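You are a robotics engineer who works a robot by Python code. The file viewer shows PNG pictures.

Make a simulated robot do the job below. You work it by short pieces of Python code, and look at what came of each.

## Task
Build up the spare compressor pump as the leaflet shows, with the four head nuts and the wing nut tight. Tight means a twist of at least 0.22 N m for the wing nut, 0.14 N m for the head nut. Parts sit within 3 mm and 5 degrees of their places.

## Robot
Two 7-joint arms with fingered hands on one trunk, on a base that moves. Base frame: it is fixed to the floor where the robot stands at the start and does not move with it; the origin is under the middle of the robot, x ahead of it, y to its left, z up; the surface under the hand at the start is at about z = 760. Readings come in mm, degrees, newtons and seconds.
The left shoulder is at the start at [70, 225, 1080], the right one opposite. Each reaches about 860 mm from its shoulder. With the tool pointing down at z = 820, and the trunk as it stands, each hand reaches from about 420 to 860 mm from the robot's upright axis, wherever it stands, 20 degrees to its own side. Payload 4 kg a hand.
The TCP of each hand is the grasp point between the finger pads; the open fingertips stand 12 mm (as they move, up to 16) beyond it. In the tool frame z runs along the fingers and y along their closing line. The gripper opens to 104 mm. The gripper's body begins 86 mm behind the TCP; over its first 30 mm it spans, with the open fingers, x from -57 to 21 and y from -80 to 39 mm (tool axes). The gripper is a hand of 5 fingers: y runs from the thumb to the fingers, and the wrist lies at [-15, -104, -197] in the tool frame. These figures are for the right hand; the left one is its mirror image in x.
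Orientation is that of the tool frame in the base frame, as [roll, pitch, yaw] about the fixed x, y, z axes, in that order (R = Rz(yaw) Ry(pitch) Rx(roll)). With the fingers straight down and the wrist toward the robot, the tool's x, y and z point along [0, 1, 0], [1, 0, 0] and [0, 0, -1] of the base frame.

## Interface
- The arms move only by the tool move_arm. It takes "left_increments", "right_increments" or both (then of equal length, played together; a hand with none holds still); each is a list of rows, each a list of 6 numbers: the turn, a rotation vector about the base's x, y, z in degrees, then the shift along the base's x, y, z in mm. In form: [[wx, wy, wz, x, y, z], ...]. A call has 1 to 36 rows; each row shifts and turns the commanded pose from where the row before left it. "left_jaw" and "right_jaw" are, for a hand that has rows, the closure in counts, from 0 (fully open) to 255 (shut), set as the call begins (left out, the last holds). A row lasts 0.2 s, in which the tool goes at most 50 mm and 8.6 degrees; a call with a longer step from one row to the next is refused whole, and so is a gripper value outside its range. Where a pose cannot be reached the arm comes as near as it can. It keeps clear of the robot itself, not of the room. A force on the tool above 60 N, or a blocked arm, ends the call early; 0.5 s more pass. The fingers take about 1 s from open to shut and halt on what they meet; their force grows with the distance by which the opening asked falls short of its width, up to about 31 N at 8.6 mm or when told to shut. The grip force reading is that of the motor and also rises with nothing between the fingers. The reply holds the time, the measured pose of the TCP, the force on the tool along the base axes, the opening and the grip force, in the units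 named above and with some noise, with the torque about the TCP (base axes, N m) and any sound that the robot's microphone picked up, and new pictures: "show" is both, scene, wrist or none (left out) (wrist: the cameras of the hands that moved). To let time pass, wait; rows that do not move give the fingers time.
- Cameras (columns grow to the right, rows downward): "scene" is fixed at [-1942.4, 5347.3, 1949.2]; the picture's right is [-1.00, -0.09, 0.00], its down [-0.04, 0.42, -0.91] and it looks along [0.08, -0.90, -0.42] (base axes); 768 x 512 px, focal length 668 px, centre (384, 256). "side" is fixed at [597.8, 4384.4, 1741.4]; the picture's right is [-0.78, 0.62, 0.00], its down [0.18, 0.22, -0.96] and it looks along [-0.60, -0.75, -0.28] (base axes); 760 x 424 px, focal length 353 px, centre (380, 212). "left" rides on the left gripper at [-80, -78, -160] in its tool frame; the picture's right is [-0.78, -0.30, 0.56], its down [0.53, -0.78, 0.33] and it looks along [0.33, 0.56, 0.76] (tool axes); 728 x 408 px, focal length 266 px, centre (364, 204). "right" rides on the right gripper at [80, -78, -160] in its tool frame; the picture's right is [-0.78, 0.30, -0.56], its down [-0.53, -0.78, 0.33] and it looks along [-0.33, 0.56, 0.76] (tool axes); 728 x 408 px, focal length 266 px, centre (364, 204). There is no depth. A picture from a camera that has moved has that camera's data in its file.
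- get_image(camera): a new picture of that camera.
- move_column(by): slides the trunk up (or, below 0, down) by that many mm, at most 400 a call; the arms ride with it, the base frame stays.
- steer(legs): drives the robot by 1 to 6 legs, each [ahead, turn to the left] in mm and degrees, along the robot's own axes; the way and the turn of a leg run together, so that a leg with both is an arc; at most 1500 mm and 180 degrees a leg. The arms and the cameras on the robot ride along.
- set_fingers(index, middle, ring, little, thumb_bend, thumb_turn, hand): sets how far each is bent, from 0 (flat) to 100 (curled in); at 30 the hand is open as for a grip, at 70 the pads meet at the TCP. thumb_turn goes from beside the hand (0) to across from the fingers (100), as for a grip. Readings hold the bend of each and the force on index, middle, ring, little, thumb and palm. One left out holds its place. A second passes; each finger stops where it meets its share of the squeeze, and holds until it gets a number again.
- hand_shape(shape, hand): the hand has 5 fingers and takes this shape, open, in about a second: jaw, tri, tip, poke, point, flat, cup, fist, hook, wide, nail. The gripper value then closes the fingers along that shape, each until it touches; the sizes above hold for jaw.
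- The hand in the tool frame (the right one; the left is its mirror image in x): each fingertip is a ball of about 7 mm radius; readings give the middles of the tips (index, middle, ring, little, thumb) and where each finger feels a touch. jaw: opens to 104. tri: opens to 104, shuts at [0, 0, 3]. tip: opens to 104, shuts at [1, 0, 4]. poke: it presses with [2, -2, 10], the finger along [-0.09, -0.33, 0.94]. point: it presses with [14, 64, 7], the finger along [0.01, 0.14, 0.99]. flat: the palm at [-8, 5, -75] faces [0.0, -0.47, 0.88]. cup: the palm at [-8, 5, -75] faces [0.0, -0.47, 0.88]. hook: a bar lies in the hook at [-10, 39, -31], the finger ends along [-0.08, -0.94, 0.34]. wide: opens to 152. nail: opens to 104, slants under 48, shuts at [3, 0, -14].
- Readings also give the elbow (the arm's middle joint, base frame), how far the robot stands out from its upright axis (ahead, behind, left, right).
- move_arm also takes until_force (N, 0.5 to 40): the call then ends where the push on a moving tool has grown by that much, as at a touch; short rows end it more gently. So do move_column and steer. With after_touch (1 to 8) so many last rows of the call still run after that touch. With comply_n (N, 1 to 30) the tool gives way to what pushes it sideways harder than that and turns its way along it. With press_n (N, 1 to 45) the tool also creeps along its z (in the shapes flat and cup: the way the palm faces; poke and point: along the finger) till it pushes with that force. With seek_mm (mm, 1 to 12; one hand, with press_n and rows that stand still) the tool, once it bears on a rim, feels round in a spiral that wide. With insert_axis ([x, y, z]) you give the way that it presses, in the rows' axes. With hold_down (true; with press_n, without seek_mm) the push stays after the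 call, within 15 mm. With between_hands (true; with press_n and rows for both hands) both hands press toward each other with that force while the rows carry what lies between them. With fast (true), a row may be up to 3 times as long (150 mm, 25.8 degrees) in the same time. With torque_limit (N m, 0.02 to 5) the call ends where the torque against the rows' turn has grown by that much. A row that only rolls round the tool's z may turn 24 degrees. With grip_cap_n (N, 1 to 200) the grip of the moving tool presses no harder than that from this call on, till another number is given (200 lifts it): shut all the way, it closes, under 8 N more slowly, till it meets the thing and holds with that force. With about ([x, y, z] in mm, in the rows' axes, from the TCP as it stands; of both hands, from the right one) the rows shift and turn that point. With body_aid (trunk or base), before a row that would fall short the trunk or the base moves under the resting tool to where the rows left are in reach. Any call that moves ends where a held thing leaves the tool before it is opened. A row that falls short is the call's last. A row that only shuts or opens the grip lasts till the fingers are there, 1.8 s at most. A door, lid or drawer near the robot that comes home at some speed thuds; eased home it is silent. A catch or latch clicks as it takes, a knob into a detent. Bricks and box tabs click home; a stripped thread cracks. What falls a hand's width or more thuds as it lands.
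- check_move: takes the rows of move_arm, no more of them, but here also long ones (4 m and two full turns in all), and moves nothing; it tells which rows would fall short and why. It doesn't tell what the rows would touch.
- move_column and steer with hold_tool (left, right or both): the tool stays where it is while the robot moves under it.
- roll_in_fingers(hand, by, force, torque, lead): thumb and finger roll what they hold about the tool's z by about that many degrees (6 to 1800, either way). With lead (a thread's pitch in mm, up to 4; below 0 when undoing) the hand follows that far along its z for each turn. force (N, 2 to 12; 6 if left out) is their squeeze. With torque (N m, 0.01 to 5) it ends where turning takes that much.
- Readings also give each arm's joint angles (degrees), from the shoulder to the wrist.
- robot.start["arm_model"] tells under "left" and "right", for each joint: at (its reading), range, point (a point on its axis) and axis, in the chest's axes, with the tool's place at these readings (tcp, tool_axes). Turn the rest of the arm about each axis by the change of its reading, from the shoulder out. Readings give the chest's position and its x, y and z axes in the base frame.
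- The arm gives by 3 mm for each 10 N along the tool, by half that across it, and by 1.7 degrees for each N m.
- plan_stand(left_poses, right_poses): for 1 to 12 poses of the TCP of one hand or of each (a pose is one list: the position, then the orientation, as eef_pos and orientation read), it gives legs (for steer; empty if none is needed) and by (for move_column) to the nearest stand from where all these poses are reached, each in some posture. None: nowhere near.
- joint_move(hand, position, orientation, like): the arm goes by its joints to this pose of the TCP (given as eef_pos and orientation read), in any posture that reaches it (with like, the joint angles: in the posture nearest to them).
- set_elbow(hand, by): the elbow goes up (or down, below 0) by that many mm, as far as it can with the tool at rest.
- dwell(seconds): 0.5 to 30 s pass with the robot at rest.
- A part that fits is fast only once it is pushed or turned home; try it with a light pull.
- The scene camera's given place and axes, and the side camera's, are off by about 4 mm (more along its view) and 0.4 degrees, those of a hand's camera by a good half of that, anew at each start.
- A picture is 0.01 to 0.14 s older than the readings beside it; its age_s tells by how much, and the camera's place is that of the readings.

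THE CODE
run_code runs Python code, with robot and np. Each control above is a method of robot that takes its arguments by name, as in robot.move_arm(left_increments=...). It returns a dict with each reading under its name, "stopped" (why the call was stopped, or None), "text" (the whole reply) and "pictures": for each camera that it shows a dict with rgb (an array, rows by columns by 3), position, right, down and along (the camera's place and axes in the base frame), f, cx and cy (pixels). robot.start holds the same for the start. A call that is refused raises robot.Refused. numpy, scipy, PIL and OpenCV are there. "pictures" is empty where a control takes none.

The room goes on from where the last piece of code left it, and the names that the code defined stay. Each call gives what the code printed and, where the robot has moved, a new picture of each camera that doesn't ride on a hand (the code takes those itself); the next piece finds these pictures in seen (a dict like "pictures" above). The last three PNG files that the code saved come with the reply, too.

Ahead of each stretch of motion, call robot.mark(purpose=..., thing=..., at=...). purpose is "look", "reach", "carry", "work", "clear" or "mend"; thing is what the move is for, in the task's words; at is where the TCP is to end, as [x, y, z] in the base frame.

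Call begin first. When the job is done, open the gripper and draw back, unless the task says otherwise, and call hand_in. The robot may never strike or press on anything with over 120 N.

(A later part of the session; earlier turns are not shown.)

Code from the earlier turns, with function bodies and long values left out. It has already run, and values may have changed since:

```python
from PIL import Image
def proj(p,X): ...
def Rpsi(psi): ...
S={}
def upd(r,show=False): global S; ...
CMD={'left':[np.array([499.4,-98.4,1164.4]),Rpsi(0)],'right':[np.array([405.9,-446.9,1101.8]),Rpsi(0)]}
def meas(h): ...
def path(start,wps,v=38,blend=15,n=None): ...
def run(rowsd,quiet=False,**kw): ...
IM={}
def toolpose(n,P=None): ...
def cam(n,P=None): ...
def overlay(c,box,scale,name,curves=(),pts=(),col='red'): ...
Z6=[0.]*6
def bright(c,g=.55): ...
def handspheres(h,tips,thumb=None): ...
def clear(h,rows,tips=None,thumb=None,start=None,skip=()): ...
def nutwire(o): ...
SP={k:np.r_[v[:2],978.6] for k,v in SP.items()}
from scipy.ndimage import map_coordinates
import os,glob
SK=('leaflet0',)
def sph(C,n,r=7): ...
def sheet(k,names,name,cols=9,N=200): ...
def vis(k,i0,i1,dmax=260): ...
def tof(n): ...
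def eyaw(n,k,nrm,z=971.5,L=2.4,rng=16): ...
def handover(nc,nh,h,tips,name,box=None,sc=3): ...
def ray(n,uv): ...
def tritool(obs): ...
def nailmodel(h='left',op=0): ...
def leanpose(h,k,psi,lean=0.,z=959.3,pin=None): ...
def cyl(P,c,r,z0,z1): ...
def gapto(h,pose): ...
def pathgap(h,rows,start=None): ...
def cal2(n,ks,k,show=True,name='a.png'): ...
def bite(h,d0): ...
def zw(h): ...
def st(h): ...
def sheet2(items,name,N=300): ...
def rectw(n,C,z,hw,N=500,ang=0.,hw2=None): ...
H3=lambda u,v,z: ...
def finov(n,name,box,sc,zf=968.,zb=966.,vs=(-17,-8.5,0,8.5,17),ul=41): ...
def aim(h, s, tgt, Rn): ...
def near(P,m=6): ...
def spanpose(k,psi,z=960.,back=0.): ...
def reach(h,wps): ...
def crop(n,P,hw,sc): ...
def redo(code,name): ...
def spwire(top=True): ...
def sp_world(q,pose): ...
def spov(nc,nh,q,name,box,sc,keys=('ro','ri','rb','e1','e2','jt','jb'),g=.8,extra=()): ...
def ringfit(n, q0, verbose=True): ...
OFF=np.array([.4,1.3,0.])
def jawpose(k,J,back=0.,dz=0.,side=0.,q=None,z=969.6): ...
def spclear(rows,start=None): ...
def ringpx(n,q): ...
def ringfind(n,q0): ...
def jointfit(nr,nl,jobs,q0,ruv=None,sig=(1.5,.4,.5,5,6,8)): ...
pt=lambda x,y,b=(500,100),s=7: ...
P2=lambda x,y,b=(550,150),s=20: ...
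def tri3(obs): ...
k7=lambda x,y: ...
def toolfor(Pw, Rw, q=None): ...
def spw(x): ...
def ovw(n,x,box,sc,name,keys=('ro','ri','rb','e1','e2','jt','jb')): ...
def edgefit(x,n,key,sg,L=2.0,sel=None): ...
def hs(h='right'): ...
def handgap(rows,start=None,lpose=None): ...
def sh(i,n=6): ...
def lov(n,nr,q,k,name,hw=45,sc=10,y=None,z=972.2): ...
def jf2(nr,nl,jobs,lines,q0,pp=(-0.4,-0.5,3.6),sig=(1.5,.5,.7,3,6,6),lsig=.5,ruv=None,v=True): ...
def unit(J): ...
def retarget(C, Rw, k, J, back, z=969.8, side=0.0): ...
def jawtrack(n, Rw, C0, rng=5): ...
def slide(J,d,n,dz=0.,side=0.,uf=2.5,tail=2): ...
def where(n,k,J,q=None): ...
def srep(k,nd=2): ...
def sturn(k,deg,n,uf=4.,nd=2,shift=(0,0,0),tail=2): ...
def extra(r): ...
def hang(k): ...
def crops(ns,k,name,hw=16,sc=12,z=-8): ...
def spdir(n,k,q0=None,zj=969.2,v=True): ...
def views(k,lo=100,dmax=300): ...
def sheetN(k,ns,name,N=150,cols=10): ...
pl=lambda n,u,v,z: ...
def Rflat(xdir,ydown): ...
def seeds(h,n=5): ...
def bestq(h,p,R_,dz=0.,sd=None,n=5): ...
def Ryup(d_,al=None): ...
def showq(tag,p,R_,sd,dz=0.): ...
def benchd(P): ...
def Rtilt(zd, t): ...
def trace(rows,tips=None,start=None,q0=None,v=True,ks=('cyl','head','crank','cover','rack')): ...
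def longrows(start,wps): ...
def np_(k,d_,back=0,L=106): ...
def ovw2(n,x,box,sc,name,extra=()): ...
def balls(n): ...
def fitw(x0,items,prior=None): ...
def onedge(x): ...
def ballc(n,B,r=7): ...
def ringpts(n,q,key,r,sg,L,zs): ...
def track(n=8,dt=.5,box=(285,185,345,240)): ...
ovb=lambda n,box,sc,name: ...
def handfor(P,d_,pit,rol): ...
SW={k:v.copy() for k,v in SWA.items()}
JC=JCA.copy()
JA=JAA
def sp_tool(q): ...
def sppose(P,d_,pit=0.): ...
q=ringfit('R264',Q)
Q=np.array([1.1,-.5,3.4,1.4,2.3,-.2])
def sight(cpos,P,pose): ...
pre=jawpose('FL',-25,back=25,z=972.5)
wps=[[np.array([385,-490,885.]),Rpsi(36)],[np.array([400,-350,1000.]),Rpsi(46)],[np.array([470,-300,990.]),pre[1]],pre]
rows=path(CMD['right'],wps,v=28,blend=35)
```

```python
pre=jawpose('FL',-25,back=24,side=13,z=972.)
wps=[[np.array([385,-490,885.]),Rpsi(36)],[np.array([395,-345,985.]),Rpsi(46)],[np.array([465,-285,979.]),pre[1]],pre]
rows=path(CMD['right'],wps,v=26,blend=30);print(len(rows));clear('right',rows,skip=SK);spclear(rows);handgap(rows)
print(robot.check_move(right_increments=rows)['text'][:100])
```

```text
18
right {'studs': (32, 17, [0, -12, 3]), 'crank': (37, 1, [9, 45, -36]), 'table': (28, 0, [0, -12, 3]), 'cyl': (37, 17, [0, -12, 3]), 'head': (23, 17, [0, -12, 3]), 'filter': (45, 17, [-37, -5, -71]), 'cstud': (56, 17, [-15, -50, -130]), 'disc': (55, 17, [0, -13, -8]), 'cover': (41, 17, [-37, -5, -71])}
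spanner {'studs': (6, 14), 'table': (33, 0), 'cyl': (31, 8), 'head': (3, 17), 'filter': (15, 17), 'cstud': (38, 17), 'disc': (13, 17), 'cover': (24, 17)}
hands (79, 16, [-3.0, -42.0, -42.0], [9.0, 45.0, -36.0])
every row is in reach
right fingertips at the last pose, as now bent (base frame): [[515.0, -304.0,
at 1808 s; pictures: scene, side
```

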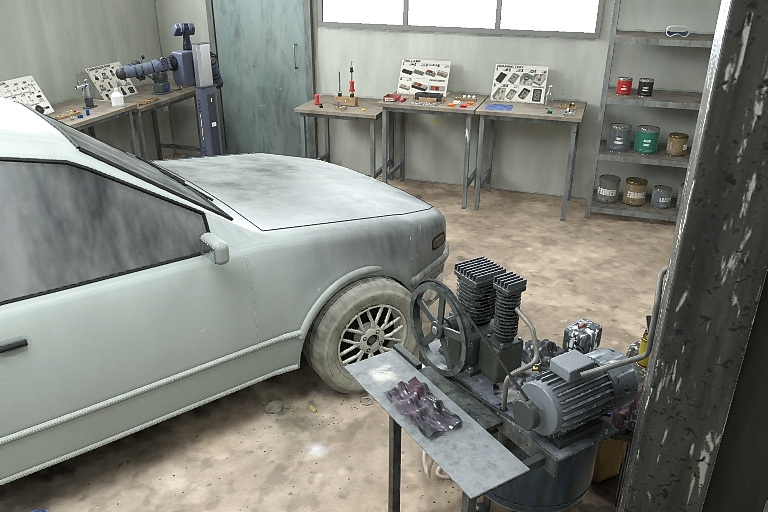

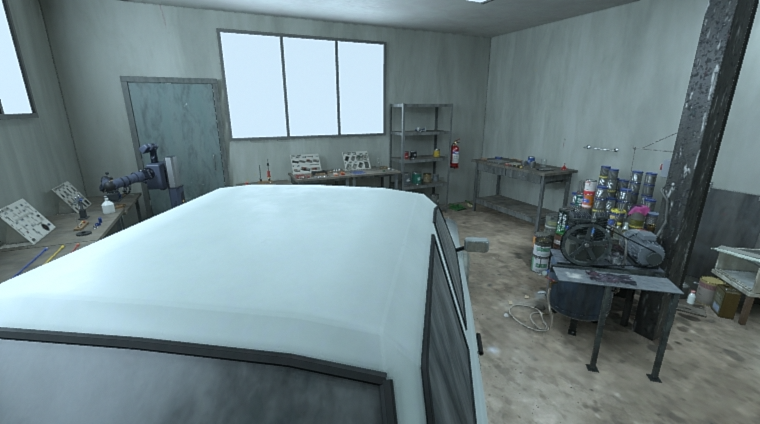

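```python
wps=[[np.array([385,-490,885.]),Rpsi(36)],[np.array([392,-335,980.]),Rpsi(46)],[np.array([462,-268,979.]),pre[1]],pre]
rows=path(CMD['right'],wps,v=26,blend=25);spclear(rows);handgap(rows)
robot.mark(purpose='carry',thing='spanner',at=[float(v) for v in pre[0]])
run({'right':rows+[Z6]});hs()
sh(265,6);print(cal2('L265',('FL',),'FL',show=False));q=ringfit('R265',Q)
lov('L265','R265',Q,'FL','a.png',hw=36,sc=11,y=5)
Image.fromarray(cam('L265')['rgb']).resize((1456,816),Image.LANCZOS).save('c.png')
```

```text
spanner {'studs': (11, 18), 'table': (33, 0), 'cyl': (32, 8), 'head': (3, 18), 'filter': (15, 18), 'cstud': (38, 18), 'disc': (13, 18), 'cover': (24, 18)}
hands (74, 16, [-3.0, -42.0, -42.0], [9.0, 45.0, -36.0])
right t 1813.0 pos [514.5, -317.8, 973.8] cmd [ 514.3 -315.8  975.5] rpy [178.6, 2.0, 139.1] F [0.1, -0.2, -0.5] T [0.03, 0.02, 0.0] 
  w 6.9 gf 11.7 [6.6, 6.1, 0.1, 0.0, 12.8, 0.0] q [63.9, 21.4, -39.3, 102.1, 77.8, -94.2, -14.6] el [237.8, -511.2, 968.5] chest z 1091.9
1813.0 w 6.9 ff [6.6, 6.1, 0.1, 0.0, 12.8, 0.0] tips [[9.2, 10.7, 4.3], [-8.9, 11.0, 2.3], [-0.4, -11.5, 2.7]] touch [[9.1, 6.2, 4.1], [-8.6, 6.4, 2.4], [0.0, -6.2, 2.4]] F [0.1, -0.2, -0.5] T [0.03, 0.02, 0.0] 
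FL [ 7.4 -1.8  0.8] res [ 0.1 -0.1]
L265 stud top in tool [-139.6   77.2   34.2] cam corr [-0.6 -1.5  0.8 -0.  -0.  -0. ]
[-139.6   77.2   34.2]
R265 q [ 1.4 -0.5  3.5  0.5 -1.5  0.2] 65 rms 0.26
at 1817 s; pictures: scene, side, a.png, c.png
```

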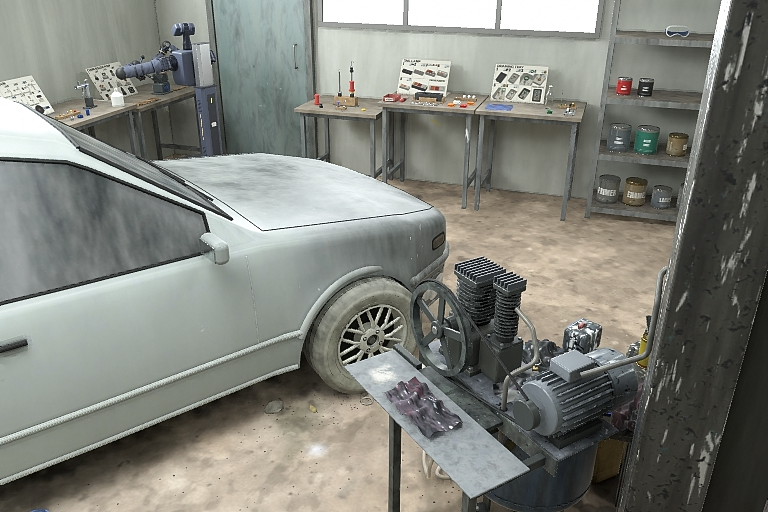

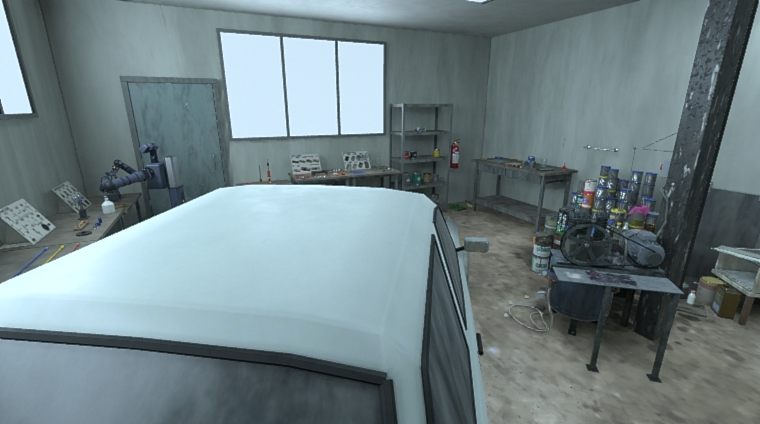

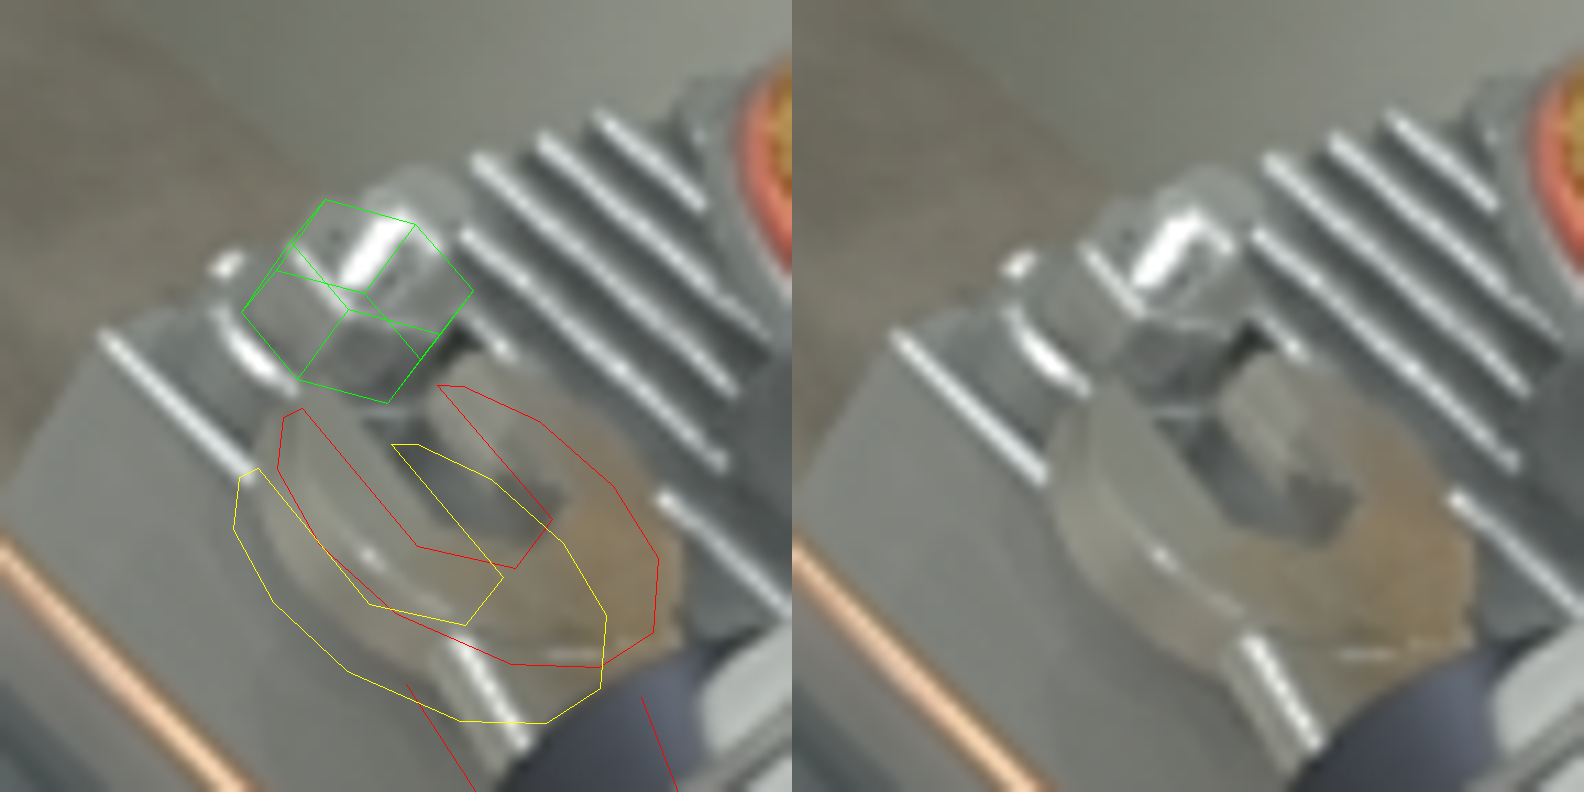

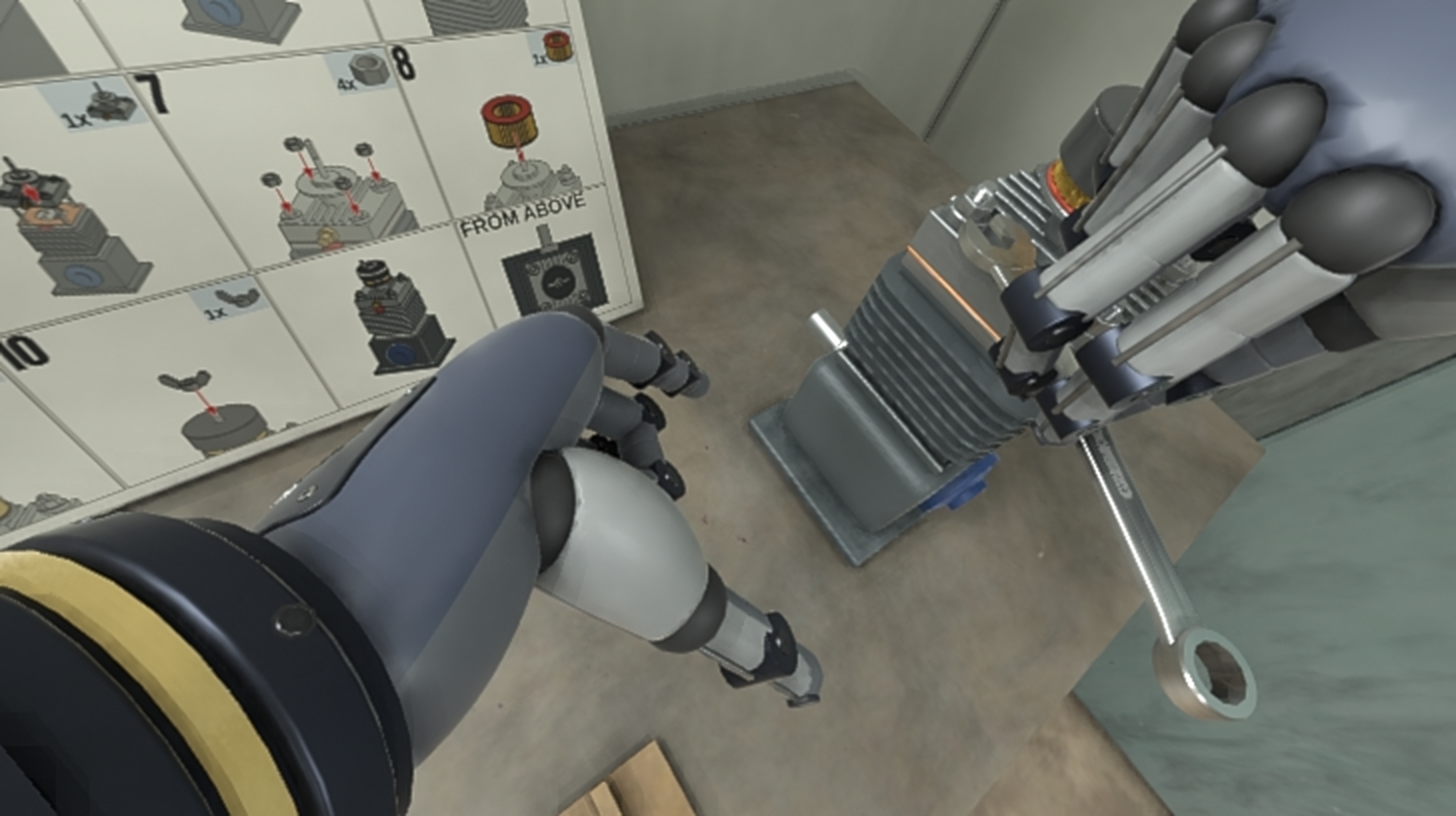

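```python
def cropinfo(n,nr,q,k,hw):
    o,Rw=sp_world(q,toolpose(nr));u,v=proj(cam(n),(o+Rw@JC+SP[k]-[0,0,8])/2).astype(int);return np.array([u-hw,v-hw])
b0=cropinfo('L265','R265',Q,'FL',36);J_=SW['jt']
jobs=[(J_[3],b0+np.array([570,497])/11),(J_[2],b0+np.array([533,546])/11),(J_[1],b0+np.array([437,522])/11),(J_[0],b0+np.array([322,388])/11),(np.array([0,0,4.5]),np.array([1222.5,672])/2)]
q2,dd,C,Rw=jf2('R265','L265',jobs,[],Q,pp=(1.2,-.5,3.4))
D=C-SP['FL'];print('back',-D@unit(-25),'side',D@unit(65),'z',C[2])
def spov2(nc,nh,q,dd,name,box,sc):
    o,Rw=sp_world(q,toolpose(nh));overlay(bright(cam(nc),.8),box,sc,name,[(SW[k]@Rw.T+o+dd,'red' if k not in('rb','jb','rib') else 'yellow') for k in ('ro','ri','rb','e1','e2','jt','jb')])
spov2('L265','R265',q2,dd,'a.png',(530,210,640,370),6);spov2('L265','R265',q2,dd,'b.png',(*b0,*(b0+72)),11)
```

```text
q [ 1.5 -0.4  3.2  1.5  0.2 -0.9 -0.2  0.5  0.2] sd [0.2 0.4 0.5 1.5 0.2 0.2 0.4 0.4 0.5] res [-0.1 -0.1  0.4  0.   0.2  0.5 -0.3  0.9 -0.2 -1.  -0.  -0.5] jaw [ 569.1 -364.2  973.2] rpy [ -0.   -1.8 -40. ]
back 23.450687743467316 side 13.189721535872646 z 973.1507075886319
at 1817 s; pictures: a.png, b.png
```

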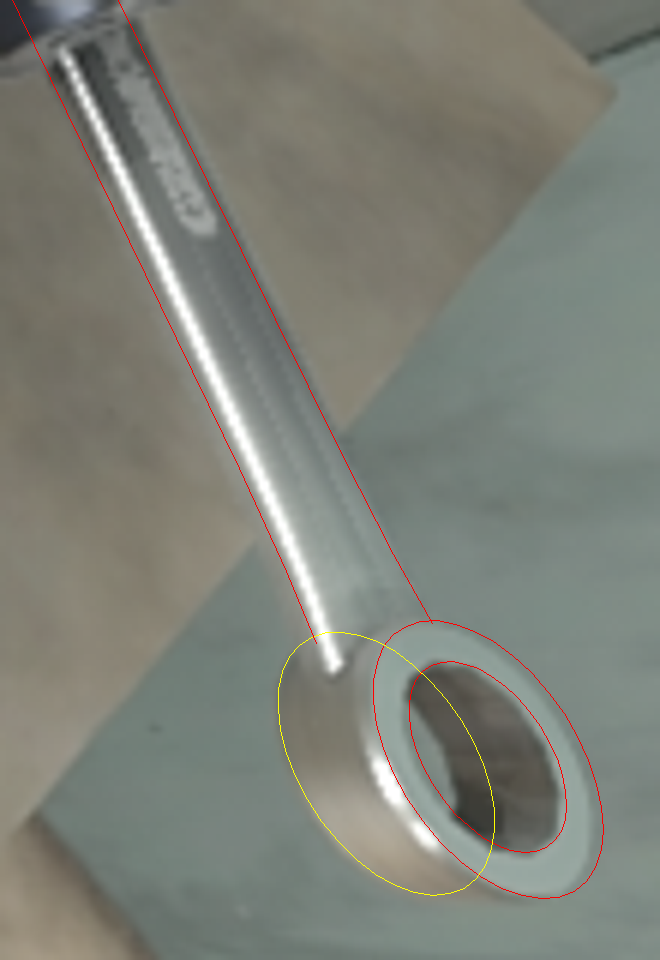

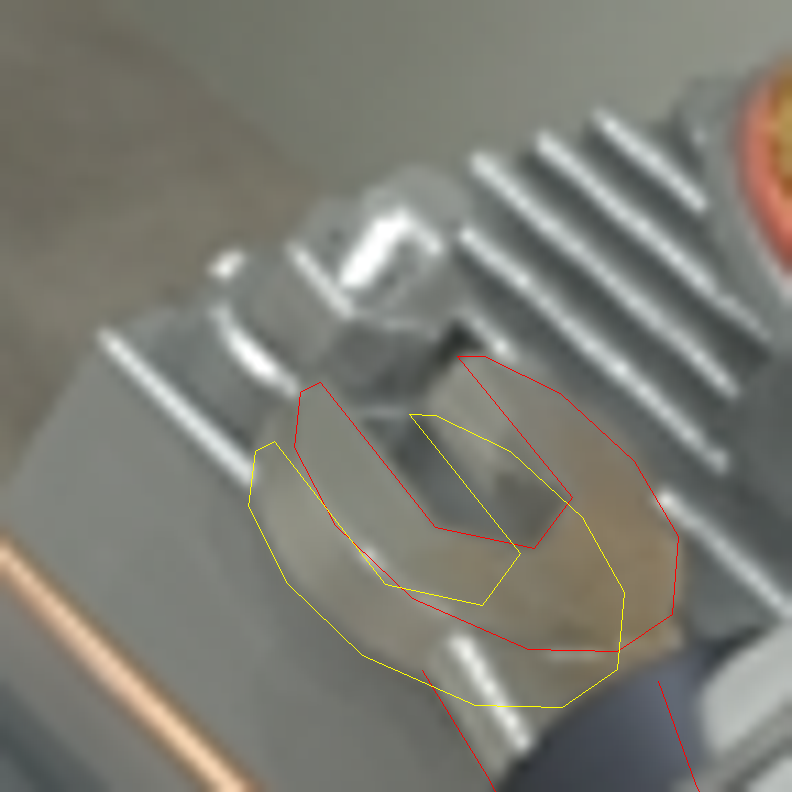

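```python
Q=q2.copy()
tg=retarget(C,Rw,'FL',-25,17,z=970.9);print(tg[0],CMD['right'][0])
robot.mark(purpose='work',thing='head nut',at=[float(v) for v in tg[0]+unit(-25)*17])
mid_=[tg[0]-unit(-25)*4+[0,0,.5],tg[1]]
run({'right':path(CMD['right'],[mid_,tg],n=6,blend=3)+[Z6]});hs()
sh(266,6);IM['L266']['d']=IM['L265']['d'].copy();DL=IM['L265']['d'].copy()
def lov2(i,q,dd,k,y,name='a.png',hw=32,sc=12):
    n='L%d'%i;nr='R%d'%i;o,Rw=sp_world(q,toolpose(nr));o=o+dd;u,v=proj(cam(n),SP[k]-[0,0,8]).astype(int)+[8,8];box=(u-hw,v-hw,u+hw,v+hw)
    overlay(bright(cam(n),.8),box,sc,name,[(SW['jt']@Rw.T+o,'red'),(SW['jb']@Rw.T+o,'yellow')]+[(w_,'lime') for w_ in nutwire(np.r_[SP[k][:2],972.2,0,0,y])[:8]]);overlay(bright(cam(n),.8),box,sc,'t_.png')
    A=Image.open(name);B=Image.open('t_.png');W_=Image.new('RGB',(A.width*2,A.height));W_.paste(A,(0,0));W_.paste(B,(A.width,0));os.remove('t_.png');W_.save(name);return np.array(box[:2])
def ringL(n,nr,q,dd):
    # ring's top-face middle in the left picture, from its outer and inner edges
    c=cam(n);G=c['rgb'].astype(float);o,Rw=sp_world(q,toolpose(nr));o=o+dd;uv0=proj(c,o+Rw@[0,0,4.5])
    if not(25<uv0[0]<703 and 25<uv0[1]<385): return None
    th=np.linspace(0,2*np.pi,48,endpoint=False);E=np.c_[np.cos(th),np.sin(th),0*th];f=lambda r:proj(c,(E*r+[0,0,4.5])@Rw.T+o);Ui,Um1,Um2,Uo=f(6.3),f(7.9),f(9.7),f(11.3);best=(-1e9,0,0)
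    g=lambda U,du,dv:np.stack([map_coordinates(G[...,j],[U[:,1]+dv-.5,U[:,0]+du-.5],order=1,mode='nearest') for j in range(3)],1)
    for st_,rg in((1,9),(.25,1)):
        b=best
        for du in np.arange(-rg,rg+.01,st_)+b[1]:
            for dv in np.arange(-rg,rg+.01,st_)+b[2]:
                a,m1,m2,z=[g(U,du,dv) for U in(Ui,Um1,Um2,Uo)];sc=np.minimum(np.abs(m1-a).sum(1),90).mean()+np.minimum(np.abs(m2-z).sum(1),60).mean()-np.minimum(np.abs(m1-m2).sum(1),60).mean()
                if sc>best[0]: best=(sc,du,dv)
    return uv0+best[1:],best[0]
print(ringL('L265','R265',Q,dd))
def refit(i,k,J,jobs=(),q0=None):
    global Q,dd,C,Rw
    r_=ringL('L%d'%i,'R%d'%i,Q,dd);jb=list(jobs)+([(np.array([0,0,4.5]),r_[0])] if r_ else [])
    Q,dd,C,Rw=jf2('R%d'%i,'L%d'%i,jb,[],Q,pp=(1.4,-.4,3.2),sig=(1.,.4,.4,2,4,4));D=C-SP[k];print('back %.1f side %.1f z %.1f J %.1f'%(-D@unit(J),D@unit(J+90),C[2],np.degrees(np.arctan2(Rw[1,0],Rw[0,0])+JA)))
refit(266,'FL',-25);b0=lov2(266,Q,dd,'FL',5)
```

```text
[ 515.4 -329.7  975.5] [ 514.3 -315.8  975.5]
right t 1819.5 pos [517.1, -331.5, 975.6] cmd [ 515.4 -329.7  975.5] rpy [178.5, 0.7, 138.1] F [0.4, 0.7, -1.8] T [0.01, 0.0, -0.01] 
  w 6.9 gf 12.1 [6.6, 6.1, 0.0, 0.1, 12.7, 0.1] q [63.9, 22.3, -38.5, 100.3, 78.9, -94.5, -15.6] el [232.8, -514.3, 970.8] chest z 1091.9
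1819.5 w 6.9 ff [6.6, 6.1, 0.0, 0.1, 12.7, 0.1] tips [[9.2, 10.7, 4.3], [-8.9, 11.0, 2.3], [-0.4, -11.5, 2.7]] touch [[9.7, 5.6, 4.4], [-9.5, 6.3, 3.0], [-0.2, -6.3, 2.8]] F [0.4, 0.7, -1.8] T [0.01, 0.0, -0.01] 
(array([610., 336.]), np.float64(133.71947182854788))
q [ 1.3 -0.4  3.2  1.5 -0.1 -0.5 -0.2  0.2 -0. ] sd [0.2 0.4 0.4 2.  0.6 0.4 0.5 0.6 0.7] res [-0.1 -0.1 -0.  -0.1] jaw [ 569.5 -378.8  972.6] rpy [ -0.   -0.9 -41.4]
back 16.8 side 0.1 z 972.6 J -25.4
at 1824 s; pictures: scene, side, a.png
```

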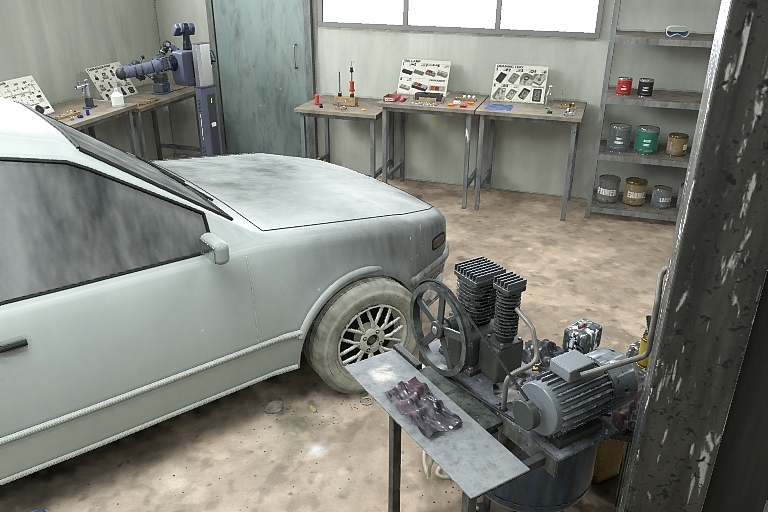

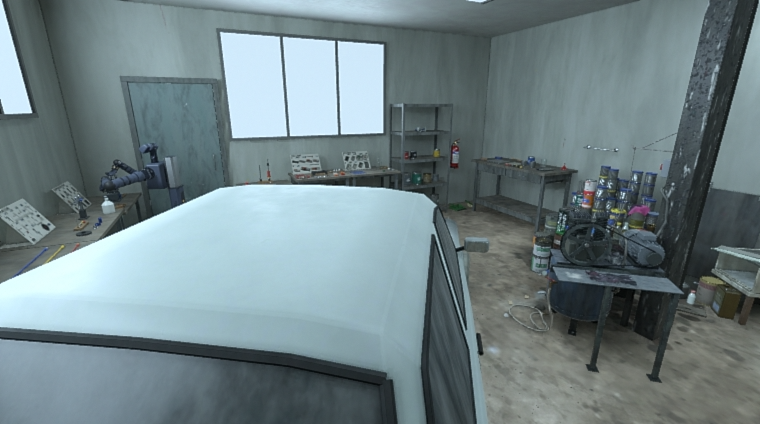

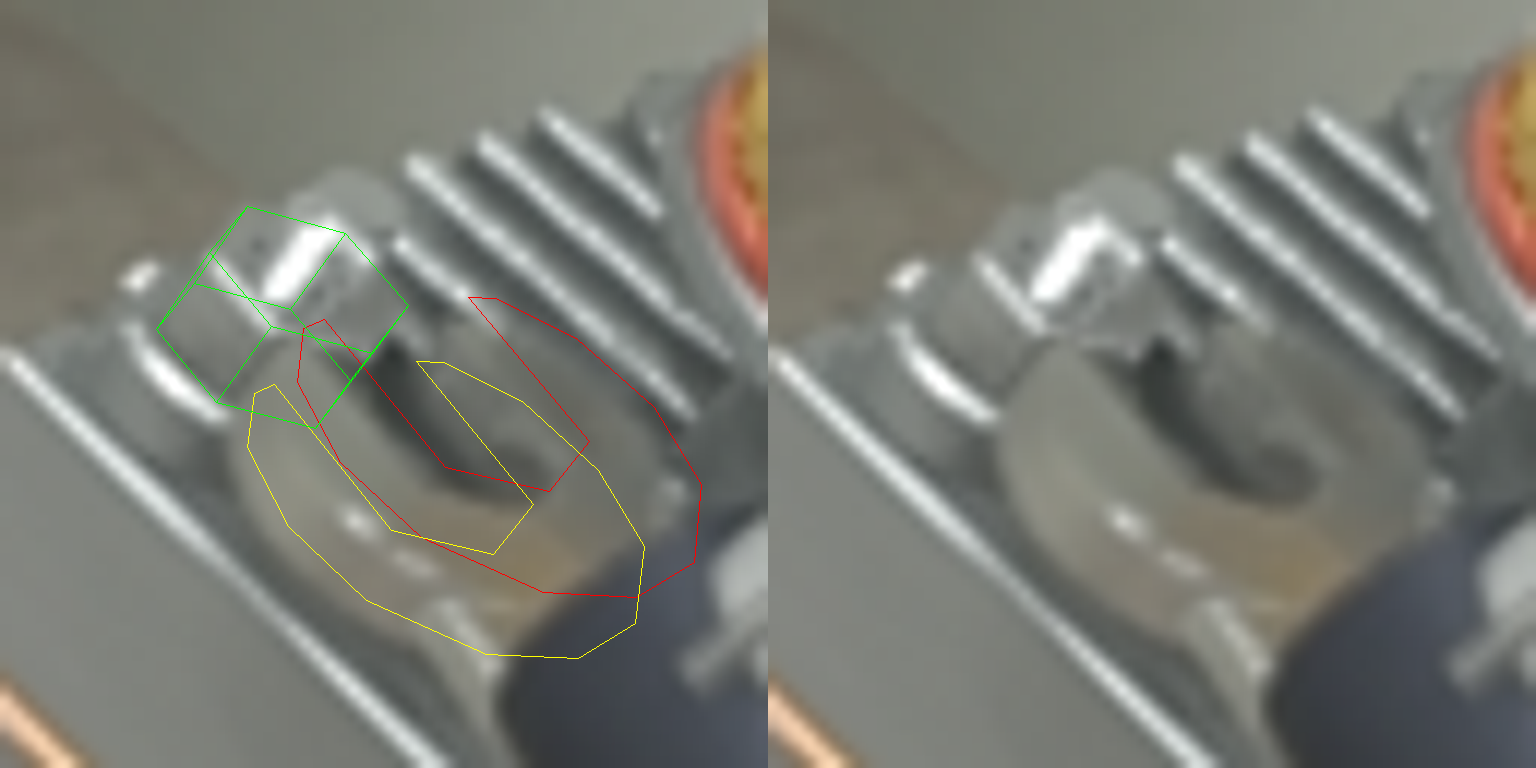

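```python
jobs=[(J_[0],b0+np.array([303,339])/12),(J_[1],b0+np.array([425,483])/12),(J_[2],b0+np.array([528,506])/12)]
refit(266,'FL',-25,jobs);b0=lov2(266,Q,dd,'FL',5)
```

```text
q [ 1.3 -0.4  3.4  1.9  0.4 -0.7 -0.1  0.3 -0.5] sd [0.2 0.3 0.3 1.6 0.2 0.2 0.4 0.4 0.4] res [-0.1 -0.1  0.  -0.3 -0.1 -0.   0.1  0.1  0.1 -0.1] jaw [ 569.9 -378.4  971.2] rpy [ -0.4  -0.3 -41.1]
back 16.7 side 0.6 z 971.2 J -25.1
at 1824 s; pictures: a.png
```

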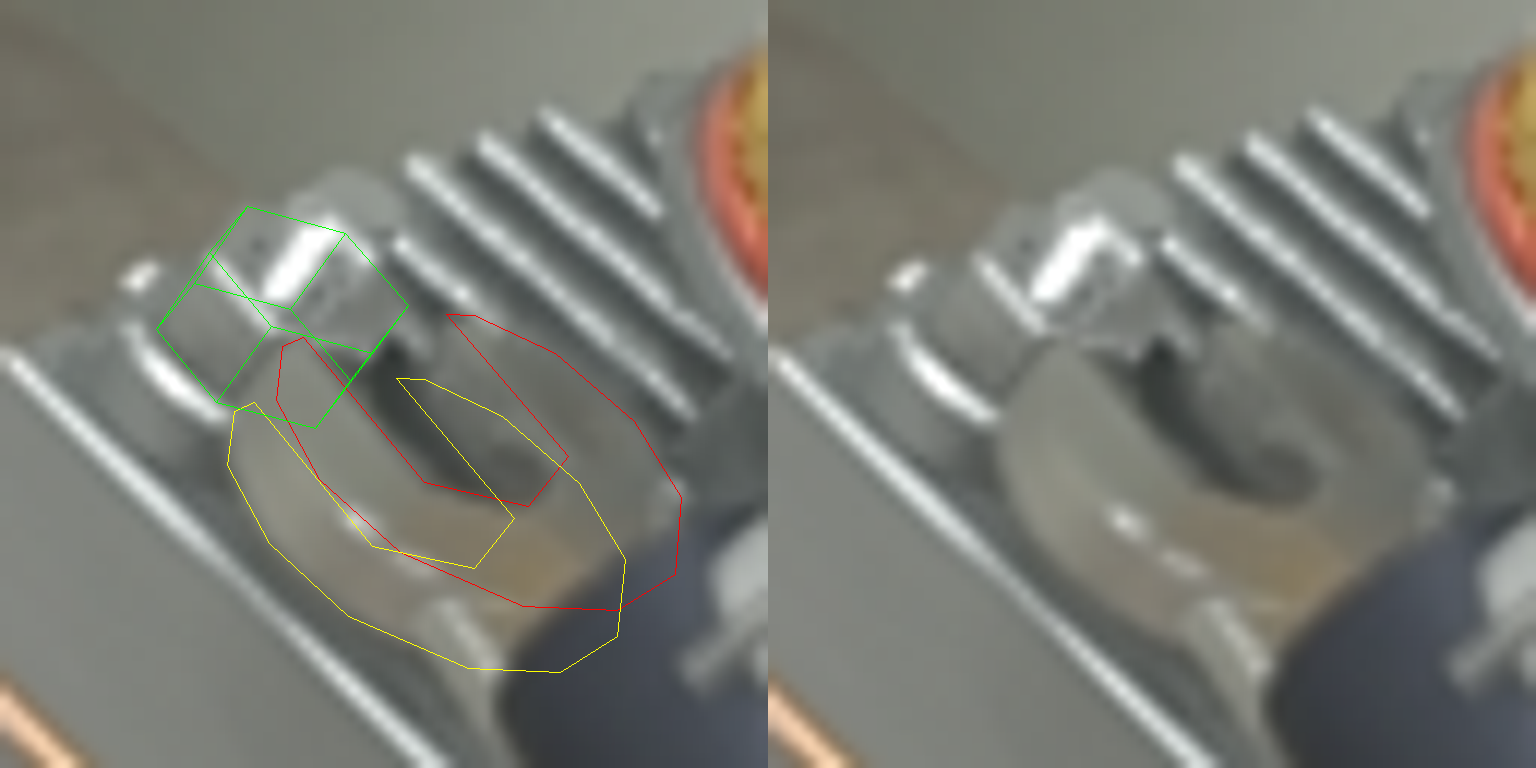

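```python
def srep(k,nd=2):
    L=[S]
    for i in range(nd): L.append(upd(robot.dwell(seconds=0.5)))
    p,R_=meas('right');r_=p-np.r_[SP[k][:2]+OFF[:2],p[2]];lev=np.linalg.norm(r_)
    Fs=np.array([l.get('right_mean force') or l['right_contact_force'] for l in L]);Tz=np.mean([l['right_torque'][2] for l in L]);F=Fs.mean(0)
    ff=np.mean([l['right_finger forces'] for l in L],0);Ft=ff[4]-ff[0]-ff[1]-FB[0];M=(ff[1]-ff[0]+FB[1])*8.9/1000
    T1=np.cross(r_,F)[2]/1000;T2=Ft*lev/1000+M;t=S['right_fingertips']
    print('t %.0f psi %.1f dir %.1f lev %.1f z %.1f'%(S['time'],S['right_orientation'][2]-90,hang(k),lev,p[2]),'Ftool',np.round(F@R_,1),'wrist %.3f'%(T1+Tz),'| ff',np.round(ff[[0,1,4]],1),'fing %.3f (M %.3f)'%(T2,M),'tipz',t[0][2],t[1][2],t[4][2],S.get('sound') or '')
    return .35*(T1+Tz)+.65*T2
FB=(0.05,0.5)
slide(-25,15.3,14,dz=-.2,side=-.6);srep('FL',1)
sh(267,5);refit(267,'FL',-25);b0=lov2(267,Q,dd,'FL',5)
```

```text
None
1829.1 w 7.1 ff [7.1, 5.5, 0.0, 0.1, 12.8, 0.0] tips [[9.2, 10.7, 4.3], [-8.9, 11.0, 2.3], [-0.4, -11.5, 2.7]] touch [[9.1, 6.0, 4.2], [-8.8, 5.4, 2.6], [0.0, -7.3, 2.3]] F [-0.68, -0.27, -0.78] T [0.01, 0.0, 0.0] 
t 1830 psi 48.1 dir -39.0 lev 72.2 z 974.5 Ftool [ 0.2 -0.8  0.7] wrist 0.058 | ff [ 6.8  5.5 13. ] fing 0.032 (M -0.008) tipz 4.3 2.3 2.7 
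q [ 1.6 -0.4  3.2  1.9  0.  -0.9  0.2 -0.2  0. ] sd [0.2 0.4 0.4 2.  0.6 0.4 0.5 0.6 0.7] res [0.1 0.1 0.  0.1] jaw [ 583.1 -386.8  971.6] rpy [ -0.4  -0.7 -40.9]
back 1.1 side -1.4 z 971.6 J -24.9
at 1834 s; pictures: scene, side, a.png
```

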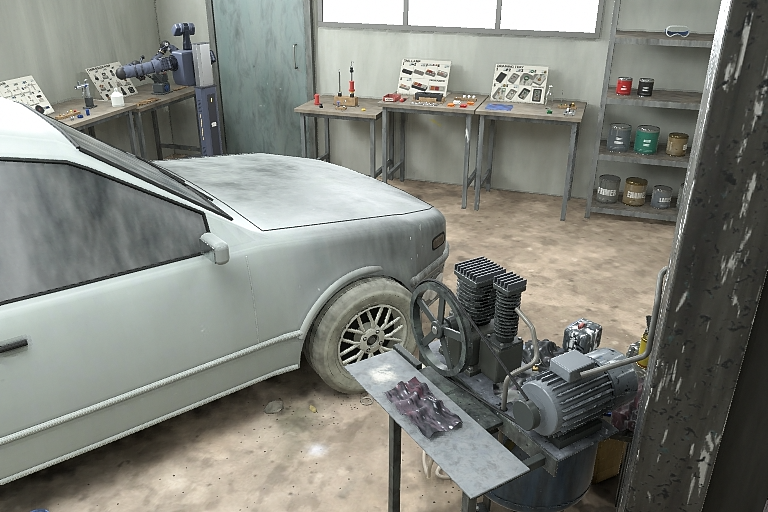

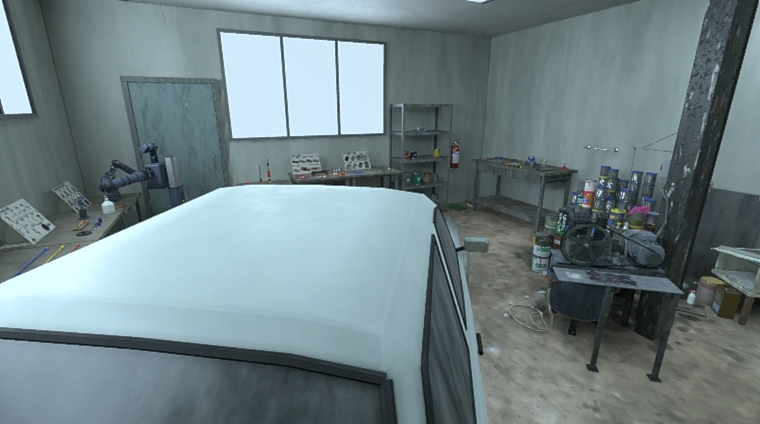

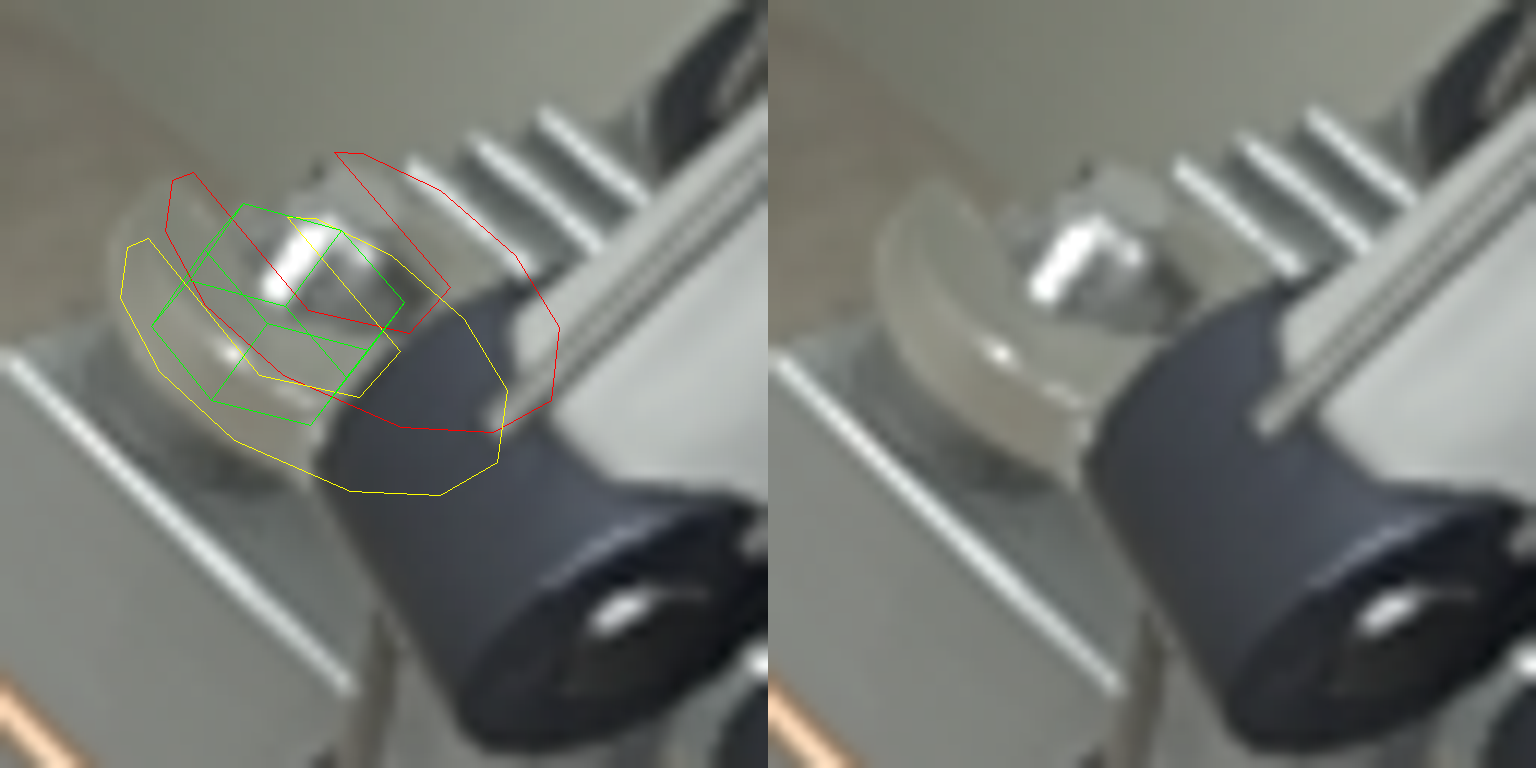

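```python
t_=sturn('FL',3,3,uf=None,nd=1,shift=(0,0,-.8))
tot=3
for i in range(5):
    if t_>.215: break
    st_=3 if t_<.12 else (2.5 if t_<.17 else 2)
    t_=sturn('FL',st_,3,uf=None,nd=1);tot+=st_
print(tot,t_)
sh(268,5);spdir('R268','FL',zj=970.8);b0=lov2(268,Q,dd,'FL',5)
```

```text
t 1838 psi 45.0 dir -42.0 lev 72.0 z 973.2 Ftool [ 0.7 -2.1  0.5] wrist 0.137 | ff [ 6.   5.1 12.6] fing 0.100 (M -0.004) tipz 4.1 3.3 2.7 
t 1840 psi 42.1 dir -45.1 lev 71.2 z 973.4 Ftool [ 0.7 -2.9  0.2] wrist 0.224 | ff [ 5.6  4.6 13.4] fing 0.213 (M -0.004) tipz 4.1 3.3 3.1 
6 0.21681896233202114
R268 J -29.6 pitch -0.9 back 0.3 pinch in tool [ 1.2 -0.7  3.5] res [-0.1 -0.  -0.  -0.5]
at 1843 s; pictures: scene, side, a.png
```

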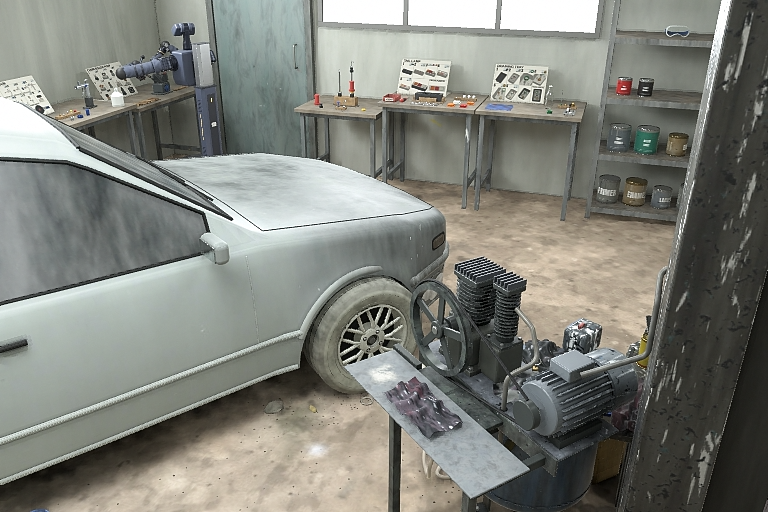

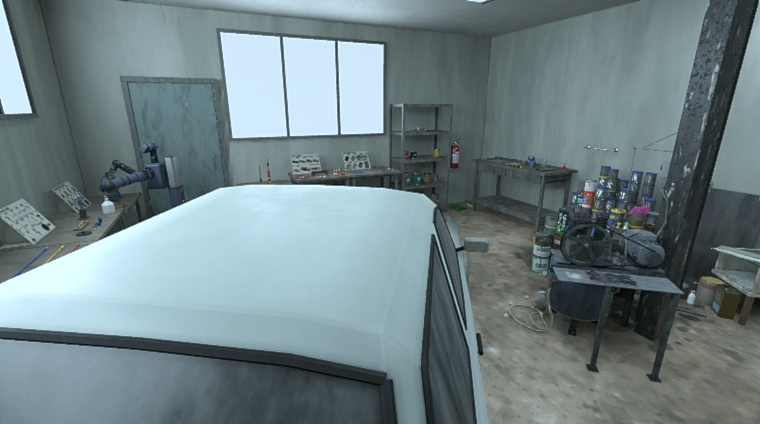

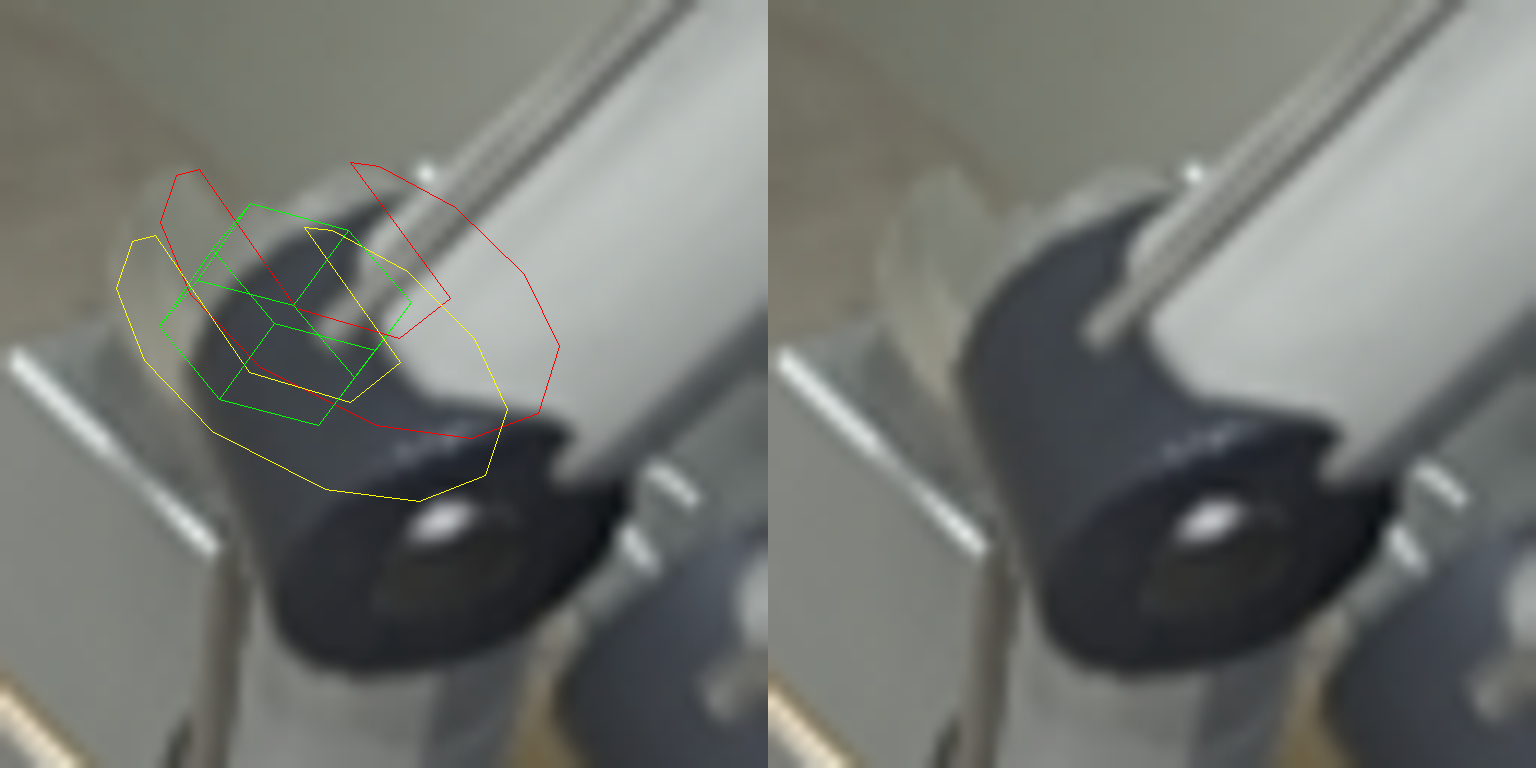

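```python
t_=sturn('FL',2,3,uf=None,nd=2);print(t_)
sh(269,4);spdir('R269','FL',zj=970.8);spdir('R267','FL',zj=971.4)
```

```text
t 1848 psi 39.8 dir -47.6 lev 71.3 z 971.5 Ftool [ 1.1 -3.3  0.5] wrist 0.240 | ff [ 5.4  4.4 13.1] fing 0.227 (M -0.005) tipz 4.5 3.3 3.1 
0.2312768887805277
R269 J -31.8 pitch -1.3 back -0.2 pinch in tool [ 1.4 -1.1  3.5] res [-0.1 -0.1 -0.1 -1. ]
R267 J -24.5 pitch -0.8 back 1.0 pinch in tool [1.6 0.4 3.5] res [0.  0.  0.  0.2]
at 1851 s; pictures: scene, side
```

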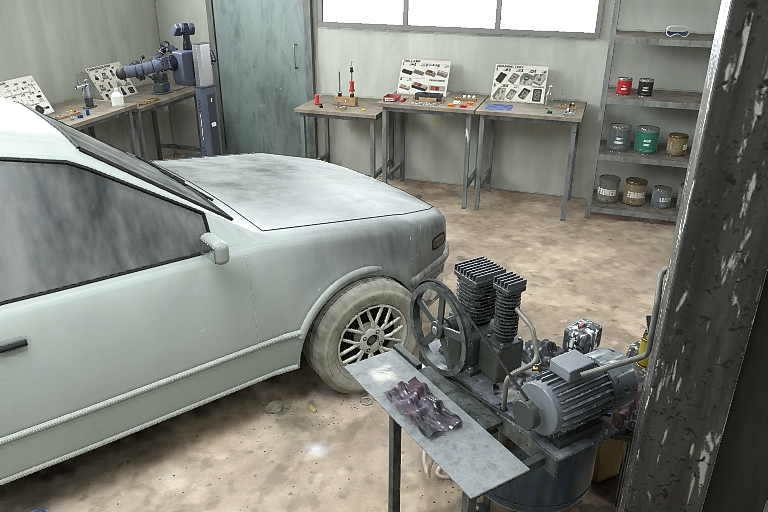

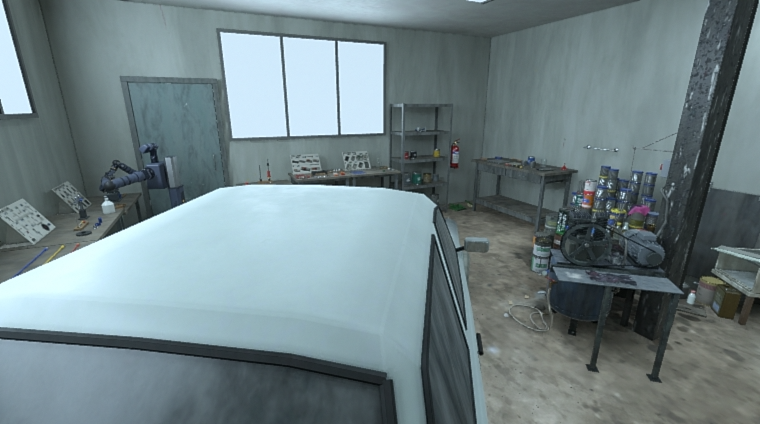

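```python
t_=sturn('FL',4,4,uf=None,nd=1,shift=tuple(np.array([0,0,1.2])-unit(-48)*.6));print(t_)
if t_<.26: t_=sturn('FL',3.5,4,uf=None,nd=2,shift=tuple(np.array([0,0,np.clip(973.2-S['right_eef_pos'][2],-.8,.8)])));print(t_)
sh(270,4);spdir('R270','FL',zj=970.8)
```

```text
t 1855 psi 35.8 dir -50.4 lev 72.1 z 974.6 Ftool [ 0.2 -3.4  0.8] wrist 0.285 | ff [ 5.5  5.  13.2] fing 0.191 (M 0.000) tipz 4.3 3.3 3.1 
0.22392698346723466
t 1858 psi 32.7 dir -53.8 lev 72.4 z 972.9 Ftool [-0.8 -3.8  0.2] wrist 0.290 | ff [ 5.1  5.5 14.2] fing 0.270 (M 0.008) tipz 4.3 3.9 3.1 
0.27680895162656427
R270 J -38.1 pitch -1.5 back 0.5 pinch in tool [ 1.  -0.8  3.5] res [-0.  -0.  -0.  -0.3]
at 1861 s; pictures: scene, side
```

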